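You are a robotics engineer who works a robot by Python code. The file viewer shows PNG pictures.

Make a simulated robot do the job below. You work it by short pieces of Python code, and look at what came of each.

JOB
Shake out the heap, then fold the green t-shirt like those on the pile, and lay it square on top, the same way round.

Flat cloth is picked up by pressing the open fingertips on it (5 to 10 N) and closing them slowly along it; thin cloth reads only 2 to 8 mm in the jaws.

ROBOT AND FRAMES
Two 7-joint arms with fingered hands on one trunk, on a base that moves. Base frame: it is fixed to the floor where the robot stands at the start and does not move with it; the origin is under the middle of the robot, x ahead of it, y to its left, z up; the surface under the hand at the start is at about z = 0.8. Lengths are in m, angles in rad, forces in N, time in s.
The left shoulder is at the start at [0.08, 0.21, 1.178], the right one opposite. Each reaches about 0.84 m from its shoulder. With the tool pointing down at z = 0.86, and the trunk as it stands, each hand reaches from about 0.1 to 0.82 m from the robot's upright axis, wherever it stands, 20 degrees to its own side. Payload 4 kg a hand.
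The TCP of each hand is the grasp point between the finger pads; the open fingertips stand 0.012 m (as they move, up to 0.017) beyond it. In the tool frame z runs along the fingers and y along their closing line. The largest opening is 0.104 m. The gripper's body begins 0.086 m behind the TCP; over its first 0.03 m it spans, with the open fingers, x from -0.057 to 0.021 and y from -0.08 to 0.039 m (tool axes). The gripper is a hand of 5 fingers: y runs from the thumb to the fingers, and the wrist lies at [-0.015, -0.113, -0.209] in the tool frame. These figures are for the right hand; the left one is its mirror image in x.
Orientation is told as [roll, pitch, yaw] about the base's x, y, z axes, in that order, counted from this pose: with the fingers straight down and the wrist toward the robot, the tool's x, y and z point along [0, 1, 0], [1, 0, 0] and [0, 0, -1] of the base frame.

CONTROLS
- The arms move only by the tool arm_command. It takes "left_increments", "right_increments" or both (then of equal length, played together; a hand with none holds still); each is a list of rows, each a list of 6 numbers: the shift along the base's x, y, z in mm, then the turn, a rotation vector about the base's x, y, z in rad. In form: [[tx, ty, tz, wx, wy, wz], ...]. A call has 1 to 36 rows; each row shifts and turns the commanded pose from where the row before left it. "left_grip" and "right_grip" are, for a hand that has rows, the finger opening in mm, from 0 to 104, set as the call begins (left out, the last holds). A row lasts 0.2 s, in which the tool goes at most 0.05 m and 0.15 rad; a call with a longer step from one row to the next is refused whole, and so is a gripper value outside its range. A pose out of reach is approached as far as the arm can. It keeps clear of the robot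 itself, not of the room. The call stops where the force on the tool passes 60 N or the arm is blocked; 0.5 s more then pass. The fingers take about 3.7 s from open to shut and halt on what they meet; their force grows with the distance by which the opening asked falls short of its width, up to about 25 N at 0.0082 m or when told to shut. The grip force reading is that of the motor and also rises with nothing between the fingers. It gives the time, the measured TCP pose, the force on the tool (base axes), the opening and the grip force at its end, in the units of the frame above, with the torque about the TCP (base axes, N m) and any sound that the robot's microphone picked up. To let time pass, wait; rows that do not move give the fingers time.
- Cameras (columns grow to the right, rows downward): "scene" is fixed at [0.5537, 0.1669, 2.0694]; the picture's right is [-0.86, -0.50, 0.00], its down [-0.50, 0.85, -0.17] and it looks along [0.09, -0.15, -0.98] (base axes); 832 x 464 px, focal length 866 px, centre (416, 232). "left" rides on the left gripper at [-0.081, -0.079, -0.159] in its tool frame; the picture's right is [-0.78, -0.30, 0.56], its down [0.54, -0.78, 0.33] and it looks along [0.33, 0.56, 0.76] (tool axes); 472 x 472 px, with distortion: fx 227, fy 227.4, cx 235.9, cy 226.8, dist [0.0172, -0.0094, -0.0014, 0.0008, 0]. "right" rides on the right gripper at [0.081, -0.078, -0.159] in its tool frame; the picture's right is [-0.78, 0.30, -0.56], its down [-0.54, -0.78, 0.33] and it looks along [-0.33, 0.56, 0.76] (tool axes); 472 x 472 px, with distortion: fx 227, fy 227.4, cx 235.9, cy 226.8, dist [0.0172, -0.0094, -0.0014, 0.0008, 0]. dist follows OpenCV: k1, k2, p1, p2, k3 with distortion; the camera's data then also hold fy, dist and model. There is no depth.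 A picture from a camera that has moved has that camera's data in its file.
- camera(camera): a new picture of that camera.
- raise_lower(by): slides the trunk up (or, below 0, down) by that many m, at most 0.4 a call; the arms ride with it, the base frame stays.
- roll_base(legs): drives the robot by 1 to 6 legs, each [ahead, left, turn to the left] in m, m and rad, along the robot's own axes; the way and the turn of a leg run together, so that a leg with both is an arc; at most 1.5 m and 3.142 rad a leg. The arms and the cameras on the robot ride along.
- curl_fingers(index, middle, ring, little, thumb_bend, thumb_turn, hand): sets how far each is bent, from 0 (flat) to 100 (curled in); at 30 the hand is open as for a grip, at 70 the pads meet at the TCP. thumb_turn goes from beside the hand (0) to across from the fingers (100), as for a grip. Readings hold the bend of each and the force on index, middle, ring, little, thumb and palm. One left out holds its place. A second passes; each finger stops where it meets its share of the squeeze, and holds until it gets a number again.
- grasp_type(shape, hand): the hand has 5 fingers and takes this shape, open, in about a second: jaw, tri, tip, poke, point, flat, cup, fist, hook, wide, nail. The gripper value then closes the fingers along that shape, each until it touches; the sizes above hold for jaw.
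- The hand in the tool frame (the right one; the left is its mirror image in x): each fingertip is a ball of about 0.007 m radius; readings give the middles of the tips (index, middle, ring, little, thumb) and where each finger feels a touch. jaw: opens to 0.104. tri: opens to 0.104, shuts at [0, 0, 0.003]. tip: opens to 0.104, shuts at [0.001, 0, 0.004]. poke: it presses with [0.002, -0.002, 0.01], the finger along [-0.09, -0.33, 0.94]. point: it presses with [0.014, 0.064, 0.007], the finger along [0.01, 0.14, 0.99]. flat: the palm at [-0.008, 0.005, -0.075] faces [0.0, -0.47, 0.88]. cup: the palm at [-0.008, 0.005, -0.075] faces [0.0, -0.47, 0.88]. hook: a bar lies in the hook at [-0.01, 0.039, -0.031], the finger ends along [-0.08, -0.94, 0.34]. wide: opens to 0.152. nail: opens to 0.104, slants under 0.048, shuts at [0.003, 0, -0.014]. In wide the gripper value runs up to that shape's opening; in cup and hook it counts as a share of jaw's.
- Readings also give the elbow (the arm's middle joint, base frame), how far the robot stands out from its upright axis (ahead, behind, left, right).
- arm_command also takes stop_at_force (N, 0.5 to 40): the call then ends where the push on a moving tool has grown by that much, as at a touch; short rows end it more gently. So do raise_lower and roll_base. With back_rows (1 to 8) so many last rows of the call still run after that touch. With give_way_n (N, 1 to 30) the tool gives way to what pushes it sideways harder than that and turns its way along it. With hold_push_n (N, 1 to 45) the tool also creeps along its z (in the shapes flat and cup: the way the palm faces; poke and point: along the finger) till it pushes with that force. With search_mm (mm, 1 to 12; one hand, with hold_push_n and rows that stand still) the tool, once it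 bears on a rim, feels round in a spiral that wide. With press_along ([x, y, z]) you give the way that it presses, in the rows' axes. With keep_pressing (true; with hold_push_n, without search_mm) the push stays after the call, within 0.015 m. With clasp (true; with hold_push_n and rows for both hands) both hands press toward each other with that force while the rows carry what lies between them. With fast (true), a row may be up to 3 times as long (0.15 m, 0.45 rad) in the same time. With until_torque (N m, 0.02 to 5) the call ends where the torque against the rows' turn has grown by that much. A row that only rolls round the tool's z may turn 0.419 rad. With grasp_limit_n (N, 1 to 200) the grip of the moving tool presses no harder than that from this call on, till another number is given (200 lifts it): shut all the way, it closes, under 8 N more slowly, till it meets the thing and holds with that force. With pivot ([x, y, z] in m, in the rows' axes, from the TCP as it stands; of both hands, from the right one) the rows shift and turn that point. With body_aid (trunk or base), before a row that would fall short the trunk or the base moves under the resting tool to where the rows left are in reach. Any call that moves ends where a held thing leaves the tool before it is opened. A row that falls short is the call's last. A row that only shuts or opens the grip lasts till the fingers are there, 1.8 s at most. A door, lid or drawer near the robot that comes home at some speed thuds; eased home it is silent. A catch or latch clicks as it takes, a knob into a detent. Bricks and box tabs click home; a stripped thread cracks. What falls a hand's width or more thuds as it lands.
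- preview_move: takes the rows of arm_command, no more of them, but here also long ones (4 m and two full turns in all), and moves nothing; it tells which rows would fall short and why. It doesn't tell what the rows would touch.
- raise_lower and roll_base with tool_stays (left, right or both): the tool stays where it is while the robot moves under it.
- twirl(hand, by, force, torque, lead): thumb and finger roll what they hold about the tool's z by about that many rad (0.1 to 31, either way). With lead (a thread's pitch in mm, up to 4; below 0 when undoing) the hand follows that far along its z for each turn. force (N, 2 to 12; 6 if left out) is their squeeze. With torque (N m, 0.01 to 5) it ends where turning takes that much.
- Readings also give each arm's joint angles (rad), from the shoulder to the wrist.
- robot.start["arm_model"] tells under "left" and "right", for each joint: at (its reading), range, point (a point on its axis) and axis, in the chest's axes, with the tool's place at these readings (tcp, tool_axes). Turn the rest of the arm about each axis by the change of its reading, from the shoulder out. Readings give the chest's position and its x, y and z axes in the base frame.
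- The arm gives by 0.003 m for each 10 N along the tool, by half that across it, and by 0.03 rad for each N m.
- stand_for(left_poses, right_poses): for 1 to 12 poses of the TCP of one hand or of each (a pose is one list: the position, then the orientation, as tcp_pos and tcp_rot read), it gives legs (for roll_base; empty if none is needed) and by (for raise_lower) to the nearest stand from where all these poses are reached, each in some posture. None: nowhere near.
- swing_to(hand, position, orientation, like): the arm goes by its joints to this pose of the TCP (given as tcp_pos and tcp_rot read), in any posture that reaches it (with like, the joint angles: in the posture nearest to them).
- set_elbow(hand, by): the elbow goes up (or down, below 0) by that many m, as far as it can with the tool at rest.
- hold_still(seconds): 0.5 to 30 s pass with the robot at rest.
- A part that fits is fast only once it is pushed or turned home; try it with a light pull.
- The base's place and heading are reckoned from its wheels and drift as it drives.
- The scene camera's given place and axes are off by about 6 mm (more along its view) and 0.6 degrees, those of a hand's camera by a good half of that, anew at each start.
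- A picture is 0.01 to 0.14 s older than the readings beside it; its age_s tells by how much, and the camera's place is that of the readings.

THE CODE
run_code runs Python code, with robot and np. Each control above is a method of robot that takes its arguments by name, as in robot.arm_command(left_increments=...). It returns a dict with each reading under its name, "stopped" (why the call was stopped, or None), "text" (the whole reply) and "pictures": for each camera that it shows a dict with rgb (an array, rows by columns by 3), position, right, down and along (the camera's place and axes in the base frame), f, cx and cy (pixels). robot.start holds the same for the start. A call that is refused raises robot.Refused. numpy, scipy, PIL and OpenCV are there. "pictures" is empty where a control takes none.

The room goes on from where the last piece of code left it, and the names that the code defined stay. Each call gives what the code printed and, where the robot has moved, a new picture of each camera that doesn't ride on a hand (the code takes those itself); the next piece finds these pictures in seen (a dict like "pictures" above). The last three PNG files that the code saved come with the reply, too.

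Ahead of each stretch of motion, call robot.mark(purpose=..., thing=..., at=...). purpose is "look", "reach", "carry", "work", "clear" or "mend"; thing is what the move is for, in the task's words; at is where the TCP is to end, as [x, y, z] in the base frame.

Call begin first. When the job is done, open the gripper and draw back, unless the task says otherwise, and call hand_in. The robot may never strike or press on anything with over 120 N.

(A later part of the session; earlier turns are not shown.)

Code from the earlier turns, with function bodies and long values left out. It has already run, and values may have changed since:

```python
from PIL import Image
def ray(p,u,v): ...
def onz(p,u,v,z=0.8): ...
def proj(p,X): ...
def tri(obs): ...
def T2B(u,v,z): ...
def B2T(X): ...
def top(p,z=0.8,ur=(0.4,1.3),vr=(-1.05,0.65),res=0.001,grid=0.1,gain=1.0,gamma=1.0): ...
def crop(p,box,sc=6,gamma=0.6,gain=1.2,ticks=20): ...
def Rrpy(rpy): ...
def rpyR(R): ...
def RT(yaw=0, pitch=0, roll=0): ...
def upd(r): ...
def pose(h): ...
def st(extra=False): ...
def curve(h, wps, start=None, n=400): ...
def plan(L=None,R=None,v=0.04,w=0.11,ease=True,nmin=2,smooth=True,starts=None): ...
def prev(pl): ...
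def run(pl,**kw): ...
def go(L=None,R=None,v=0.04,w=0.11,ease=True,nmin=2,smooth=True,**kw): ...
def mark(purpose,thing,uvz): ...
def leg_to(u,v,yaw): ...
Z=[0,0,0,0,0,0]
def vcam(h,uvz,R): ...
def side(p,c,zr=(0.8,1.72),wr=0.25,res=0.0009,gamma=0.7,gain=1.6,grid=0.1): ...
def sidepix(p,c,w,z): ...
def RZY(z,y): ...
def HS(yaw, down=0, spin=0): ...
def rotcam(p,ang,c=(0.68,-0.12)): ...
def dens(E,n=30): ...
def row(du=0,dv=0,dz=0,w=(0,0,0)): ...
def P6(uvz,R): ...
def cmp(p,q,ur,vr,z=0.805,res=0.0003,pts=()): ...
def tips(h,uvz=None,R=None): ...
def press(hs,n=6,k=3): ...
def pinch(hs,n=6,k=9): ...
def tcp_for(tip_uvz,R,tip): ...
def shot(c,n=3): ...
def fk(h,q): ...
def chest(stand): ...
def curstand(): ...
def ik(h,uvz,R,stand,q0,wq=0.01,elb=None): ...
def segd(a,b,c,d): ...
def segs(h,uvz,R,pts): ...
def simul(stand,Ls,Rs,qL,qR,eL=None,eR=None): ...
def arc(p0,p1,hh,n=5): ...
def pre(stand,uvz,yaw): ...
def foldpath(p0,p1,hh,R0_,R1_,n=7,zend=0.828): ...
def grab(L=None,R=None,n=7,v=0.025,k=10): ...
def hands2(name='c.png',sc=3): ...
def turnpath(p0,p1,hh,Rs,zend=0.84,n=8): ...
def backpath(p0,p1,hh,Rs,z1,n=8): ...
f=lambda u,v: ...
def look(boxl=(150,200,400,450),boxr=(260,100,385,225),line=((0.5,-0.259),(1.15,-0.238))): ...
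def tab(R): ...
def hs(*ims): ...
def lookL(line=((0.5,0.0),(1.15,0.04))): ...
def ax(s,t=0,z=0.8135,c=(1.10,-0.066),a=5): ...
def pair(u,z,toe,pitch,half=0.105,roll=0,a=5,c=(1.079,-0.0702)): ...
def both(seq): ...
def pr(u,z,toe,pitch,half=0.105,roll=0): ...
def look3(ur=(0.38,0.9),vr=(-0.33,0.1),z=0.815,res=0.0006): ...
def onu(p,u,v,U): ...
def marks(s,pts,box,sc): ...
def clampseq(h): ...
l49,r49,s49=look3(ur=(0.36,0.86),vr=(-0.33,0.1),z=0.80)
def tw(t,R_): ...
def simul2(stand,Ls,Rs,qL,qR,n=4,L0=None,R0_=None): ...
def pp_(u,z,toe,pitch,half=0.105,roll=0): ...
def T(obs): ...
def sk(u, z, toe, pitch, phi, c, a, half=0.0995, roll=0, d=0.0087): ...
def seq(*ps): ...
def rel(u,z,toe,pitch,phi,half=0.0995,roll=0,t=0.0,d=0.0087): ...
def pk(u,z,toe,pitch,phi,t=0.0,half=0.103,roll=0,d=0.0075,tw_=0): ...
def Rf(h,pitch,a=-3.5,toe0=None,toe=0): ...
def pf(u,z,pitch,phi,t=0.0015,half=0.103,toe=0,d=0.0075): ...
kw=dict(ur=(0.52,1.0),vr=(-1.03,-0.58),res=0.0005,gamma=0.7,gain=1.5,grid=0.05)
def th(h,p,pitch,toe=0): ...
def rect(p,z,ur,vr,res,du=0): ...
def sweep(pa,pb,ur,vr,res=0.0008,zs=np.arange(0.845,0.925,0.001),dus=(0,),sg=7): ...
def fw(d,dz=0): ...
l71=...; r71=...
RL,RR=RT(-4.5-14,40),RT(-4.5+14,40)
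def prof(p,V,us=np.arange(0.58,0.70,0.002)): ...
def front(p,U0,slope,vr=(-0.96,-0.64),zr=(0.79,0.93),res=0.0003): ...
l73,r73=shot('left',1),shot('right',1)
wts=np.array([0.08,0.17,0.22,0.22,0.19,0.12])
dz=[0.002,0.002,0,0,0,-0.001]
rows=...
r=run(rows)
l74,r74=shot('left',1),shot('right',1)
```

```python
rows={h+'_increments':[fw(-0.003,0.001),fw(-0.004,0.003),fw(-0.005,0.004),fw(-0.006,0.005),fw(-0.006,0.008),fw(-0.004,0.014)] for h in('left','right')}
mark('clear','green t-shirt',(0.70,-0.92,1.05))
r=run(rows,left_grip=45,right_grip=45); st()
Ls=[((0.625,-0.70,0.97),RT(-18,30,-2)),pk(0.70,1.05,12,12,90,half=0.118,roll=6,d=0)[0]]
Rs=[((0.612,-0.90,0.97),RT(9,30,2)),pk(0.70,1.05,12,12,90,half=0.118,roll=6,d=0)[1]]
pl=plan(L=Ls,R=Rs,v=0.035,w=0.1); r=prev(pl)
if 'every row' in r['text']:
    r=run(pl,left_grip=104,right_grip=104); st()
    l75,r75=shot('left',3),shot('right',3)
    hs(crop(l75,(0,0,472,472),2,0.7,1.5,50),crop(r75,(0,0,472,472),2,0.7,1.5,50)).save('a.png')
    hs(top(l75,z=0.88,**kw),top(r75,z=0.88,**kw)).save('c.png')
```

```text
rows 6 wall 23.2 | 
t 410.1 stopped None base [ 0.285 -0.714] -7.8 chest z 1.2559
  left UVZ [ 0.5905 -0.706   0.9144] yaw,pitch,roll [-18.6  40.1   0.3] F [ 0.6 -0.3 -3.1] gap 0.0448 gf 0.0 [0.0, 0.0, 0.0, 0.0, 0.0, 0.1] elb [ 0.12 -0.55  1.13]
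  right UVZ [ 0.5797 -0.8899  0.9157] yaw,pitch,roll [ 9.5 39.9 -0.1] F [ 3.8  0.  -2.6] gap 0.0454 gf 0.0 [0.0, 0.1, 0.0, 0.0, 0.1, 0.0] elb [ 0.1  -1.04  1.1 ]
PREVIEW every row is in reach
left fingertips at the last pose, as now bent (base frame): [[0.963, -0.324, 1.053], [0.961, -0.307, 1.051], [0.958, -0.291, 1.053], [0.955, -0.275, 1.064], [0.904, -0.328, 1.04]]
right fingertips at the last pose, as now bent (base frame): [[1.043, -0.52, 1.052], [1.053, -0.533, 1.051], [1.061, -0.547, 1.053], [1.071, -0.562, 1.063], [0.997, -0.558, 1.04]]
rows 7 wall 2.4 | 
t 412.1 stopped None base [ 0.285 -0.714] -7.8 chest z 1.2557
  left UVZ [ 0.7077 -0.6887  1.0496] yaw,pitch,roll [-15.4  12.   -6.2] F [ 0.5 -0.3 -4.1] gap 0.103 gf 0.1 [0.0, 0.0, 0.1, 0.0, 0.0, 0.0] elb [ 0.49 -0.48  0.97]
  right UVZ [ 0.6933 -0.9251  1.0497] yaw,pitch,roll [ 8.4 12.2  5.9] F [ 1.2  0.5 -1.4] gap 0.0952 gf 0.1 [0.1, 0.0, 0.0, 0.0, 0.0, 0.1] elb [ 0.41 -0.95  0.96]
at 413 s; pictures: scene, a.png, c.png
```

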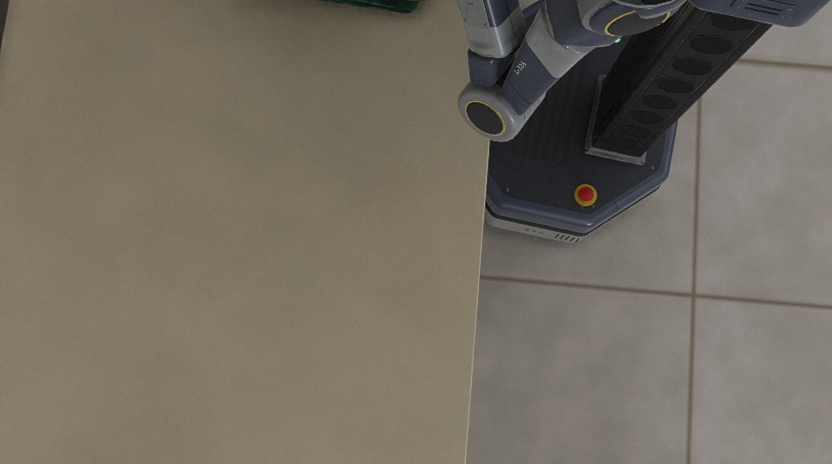

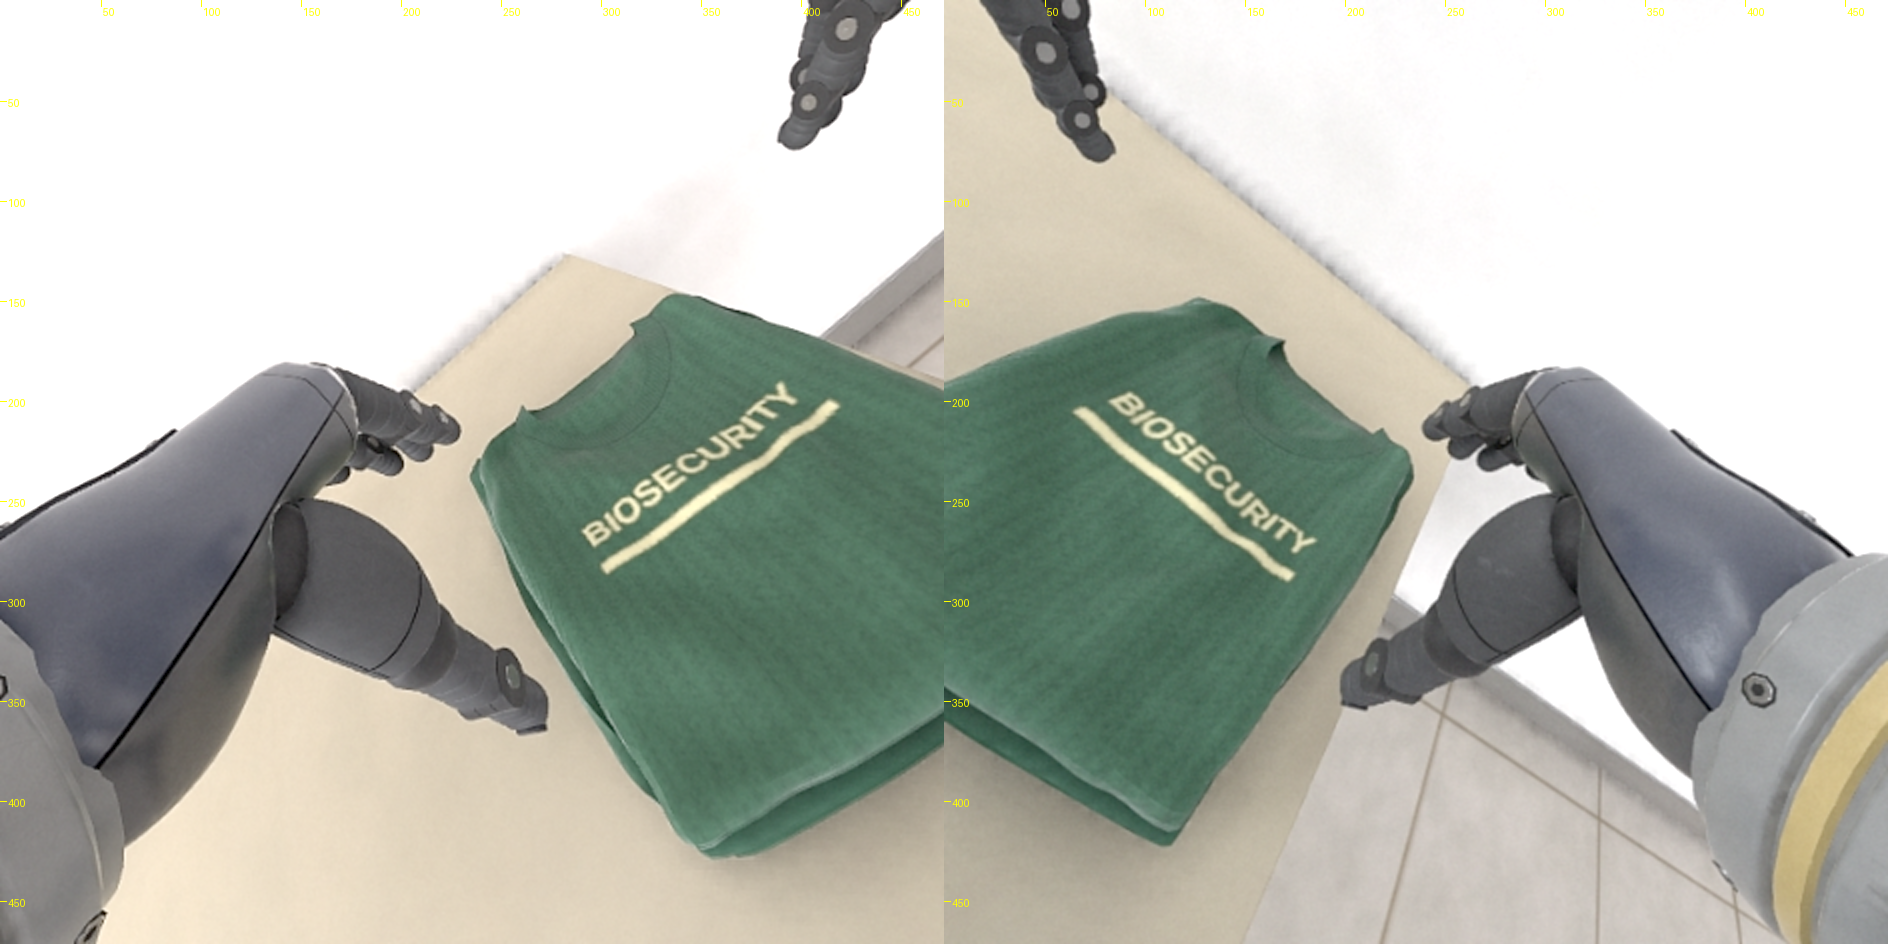

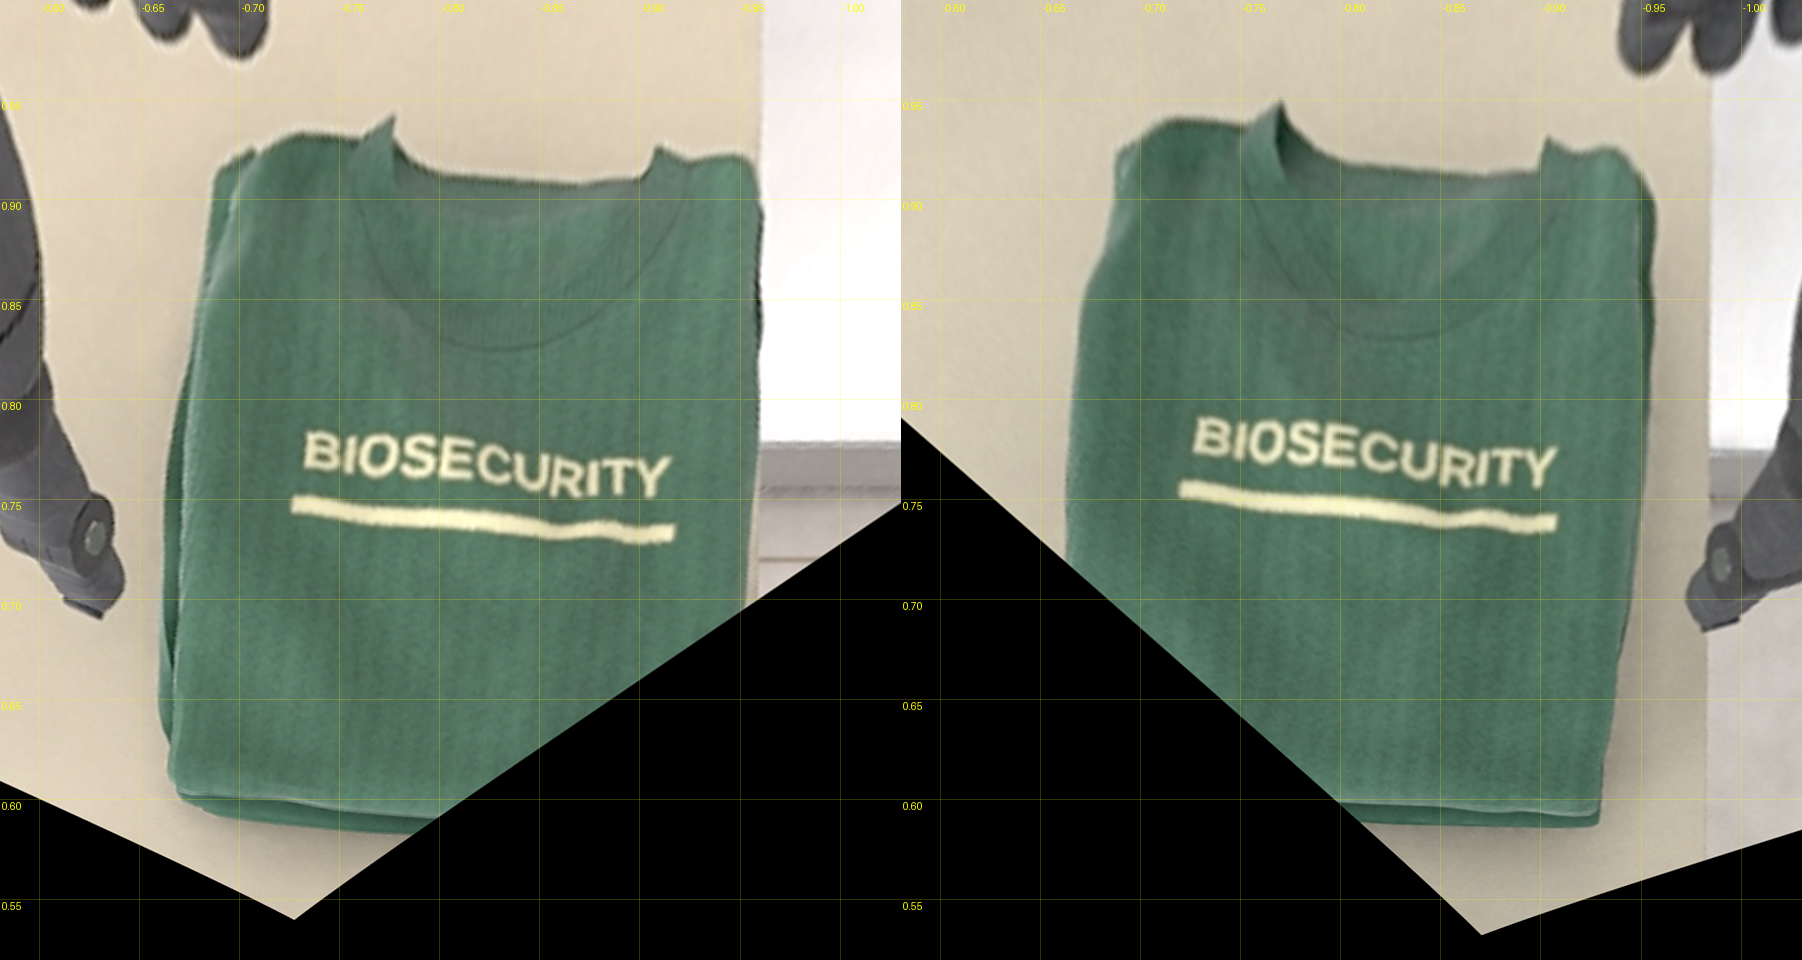

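```python
ur,vr,res=(0.60,0.94),(-0.96,-0.66),0.0012
H,Q=sweep(l75,r75,ur,vr,res,zs=np.arange(0.86,0.93,0.002),dus=(0.004,0.006,0.008),sg=9)
vs_=np.arange(-0.68,-0.951,-0.02)
print('      ',' '.join(f'{-v*100:4.0f}' for v in vs_))
for u in np.arange(0.92,0.605,-0.02):
    i=int((ur[1]-u)/res); print(f'{u:.2f}  ',' '.join((f'{H[i,int((vr[1]-v)/res)]*1000:4.0f}' if Q[i,int((vr[1]-v)/res)]>0.4 else '   .') for v in vs_))
print('bar'); T([(l75,302,285),(r75,66,206)]); T([(l75,419,202),(r75,174,288)])
print('neck'); T([(l75,262,203),(r75,169,169)]); T([(l75,315,162),(r75,219,214)])
```

```text
68   70   72   74   76   78   80   82   84   86   88   90   92   94
0.92    882  894  902  896  892  888  882  876  878  876  878  890  892  890
0.90    878    .  902  912  892  894  882  898  896  888  888  890  898  900
0.88    880    .  894  892  890  884  880  906  918  890  894  896  898  870
0.86      .    .  894  892  888  882  880  930  928  886  894  896  898    .
0.84    892  902  892  892  890  886  882  924  928  890  892  894  896  894
0.82    892  902  892  892  892  890  886  886  888  888  890  890  898    .
0.80      .  900  892  892  892  892  890  888  886  888  890  890  896  874
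0.78      .  898  892  890  890  894  896  892  890  890  890  892  898  874
0.76      .  900  892  890  890  894  896  860  892  892  892  894  898  876
0.74    912  900  894  892  890  894  896  896  892  890  892  894  900    .
0.72      .  870  894  890  888  890  892  894  894  896  896  898  902    .
0.70      .    .  894  890  888  888  890  890  892  896  896  898  904    .
0.68      .    .  866  892  886  886  888  890  894  898  896    .    .    .
0.66      .    .    .  862  886  886  886  890  896  898    .    .    .    .
0.64      .    .    .    .    .  886  886  892    .    .    .    .    .    .
0.62      .    .    .    .    .    .  862    .    .    .    .    .    .    .
bar
[ 0.745 -0.726  0.889] [array([-1.1, -1.5]), array([-1.5,  1.3])]
[ 0.725 -0.905  0.9  ] [array([-2.3, -2.1]), array([-1.8,  2.2])]
neck
[ 0.921 -0.775  0.9  ] [array([-1. , -1.4]), array([-1.1,  1.3])]
[ 0.916 -0.903  0.89 ] [array([-0.5, -0.7]), array([-0.5,  0.6])]
at 413 s; pictures: none, as the robot has not moved
```

```python
mark('clear','pile of t-shirts',(0.445,-0.891,1.05))
r=upd(robot.roll_base(legs=[[-0.25,0,0]])); st()
l76,r76=shot('left',2),shot('right',2)
hs(crop(l76,(150,100,472,400),3,0.7,1.5,50),crop(r76,(0,100,322,400),3,0.7,1.5,50)).save('a.png')
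s76=shot('scene',3)
Image.fromarray(np.vstack([np.array(crop(s49,(300,0,450,30),9,0.6,1.6,20)),np.array(crop(s76,(300,0,450,30),9,0.6,1.6,20))])).save('b.png')
```

```text
t 415.0 stopped None base [ 0.034 -0.677] -8.4 chest z 1.2557
  left UVZ [ 0.4541 -0.6537  1.0513] yaw,pitch,roll [-15.6  12.4  -6.1] F [ 2.6 -0.7 -0.6] gap 0.103 gf 0.0 [0.0, 0.0, 0.1, 0.0, 0.0, 0.1] elb [ 0.24 -0.44  0.97]
  right UVZ [ 0.4395 -0.8895  1.0518] yaw,pitch,roll [ 8.3 12.6  5.8] F [0.5 0.4 1.6] gap 0.0952 gf 0.0 [0.0, 0.0, 0.0, 0.0, 0.0, 0.0] elb [ 0.15 -0.91  0.96]
at 417 s; pictures: scene, a.png, b.png
```

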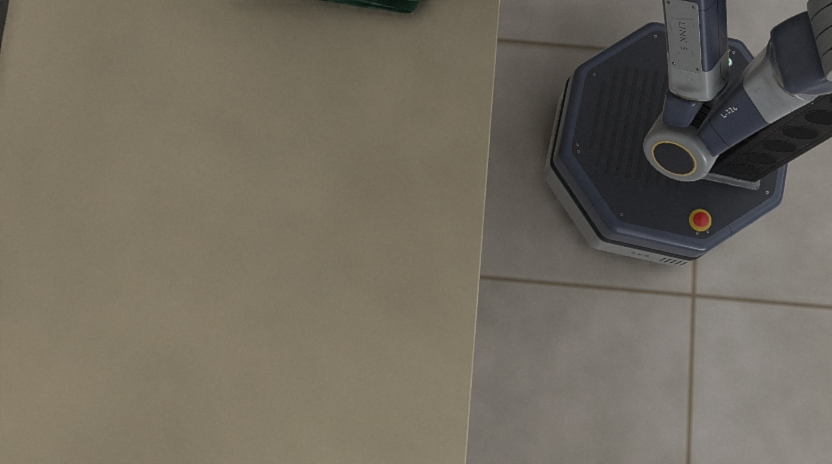

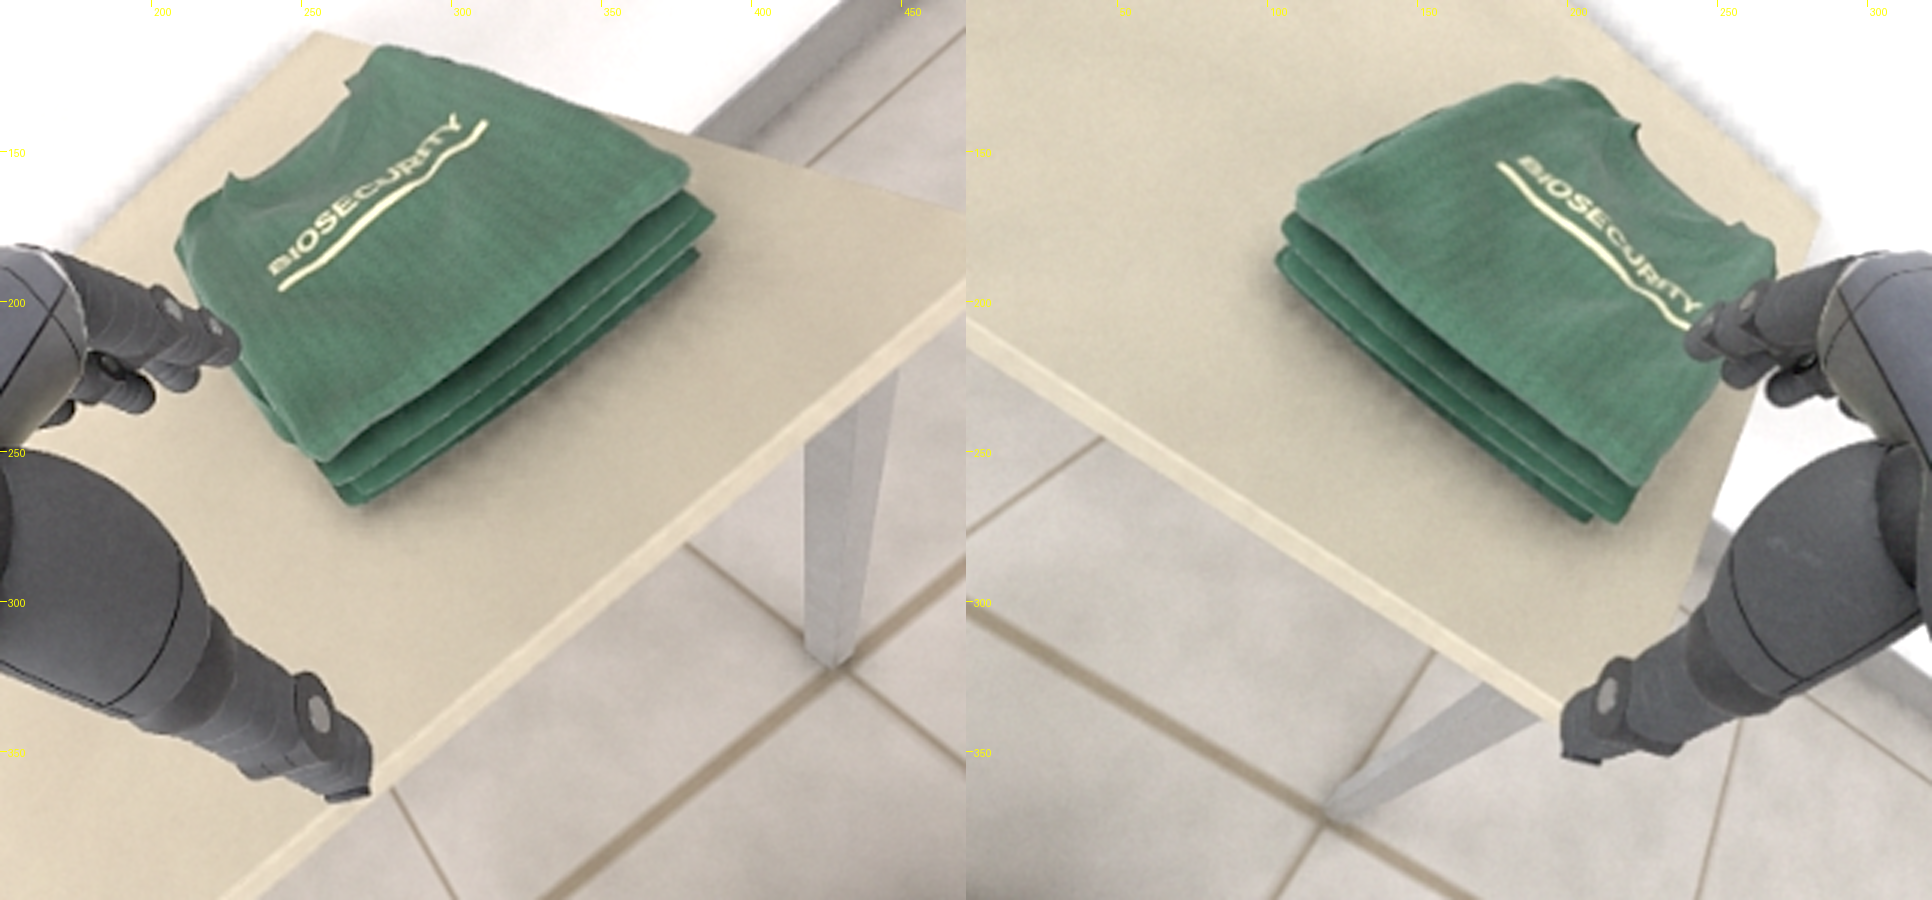

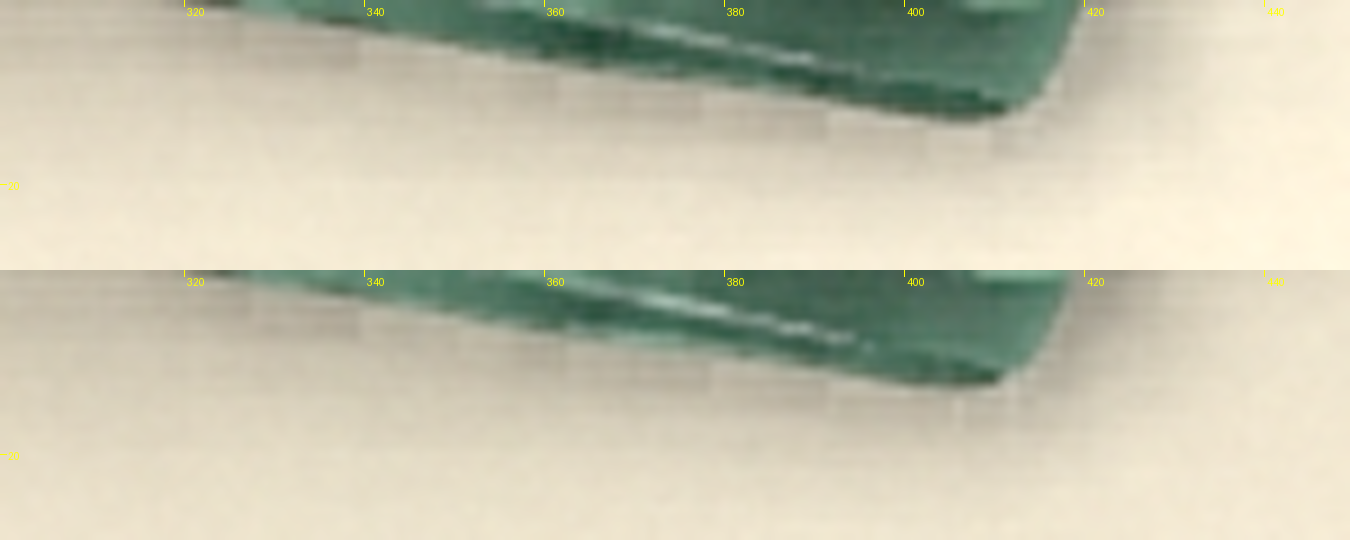

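Request:
hand_in()

```text
Handed in.
```

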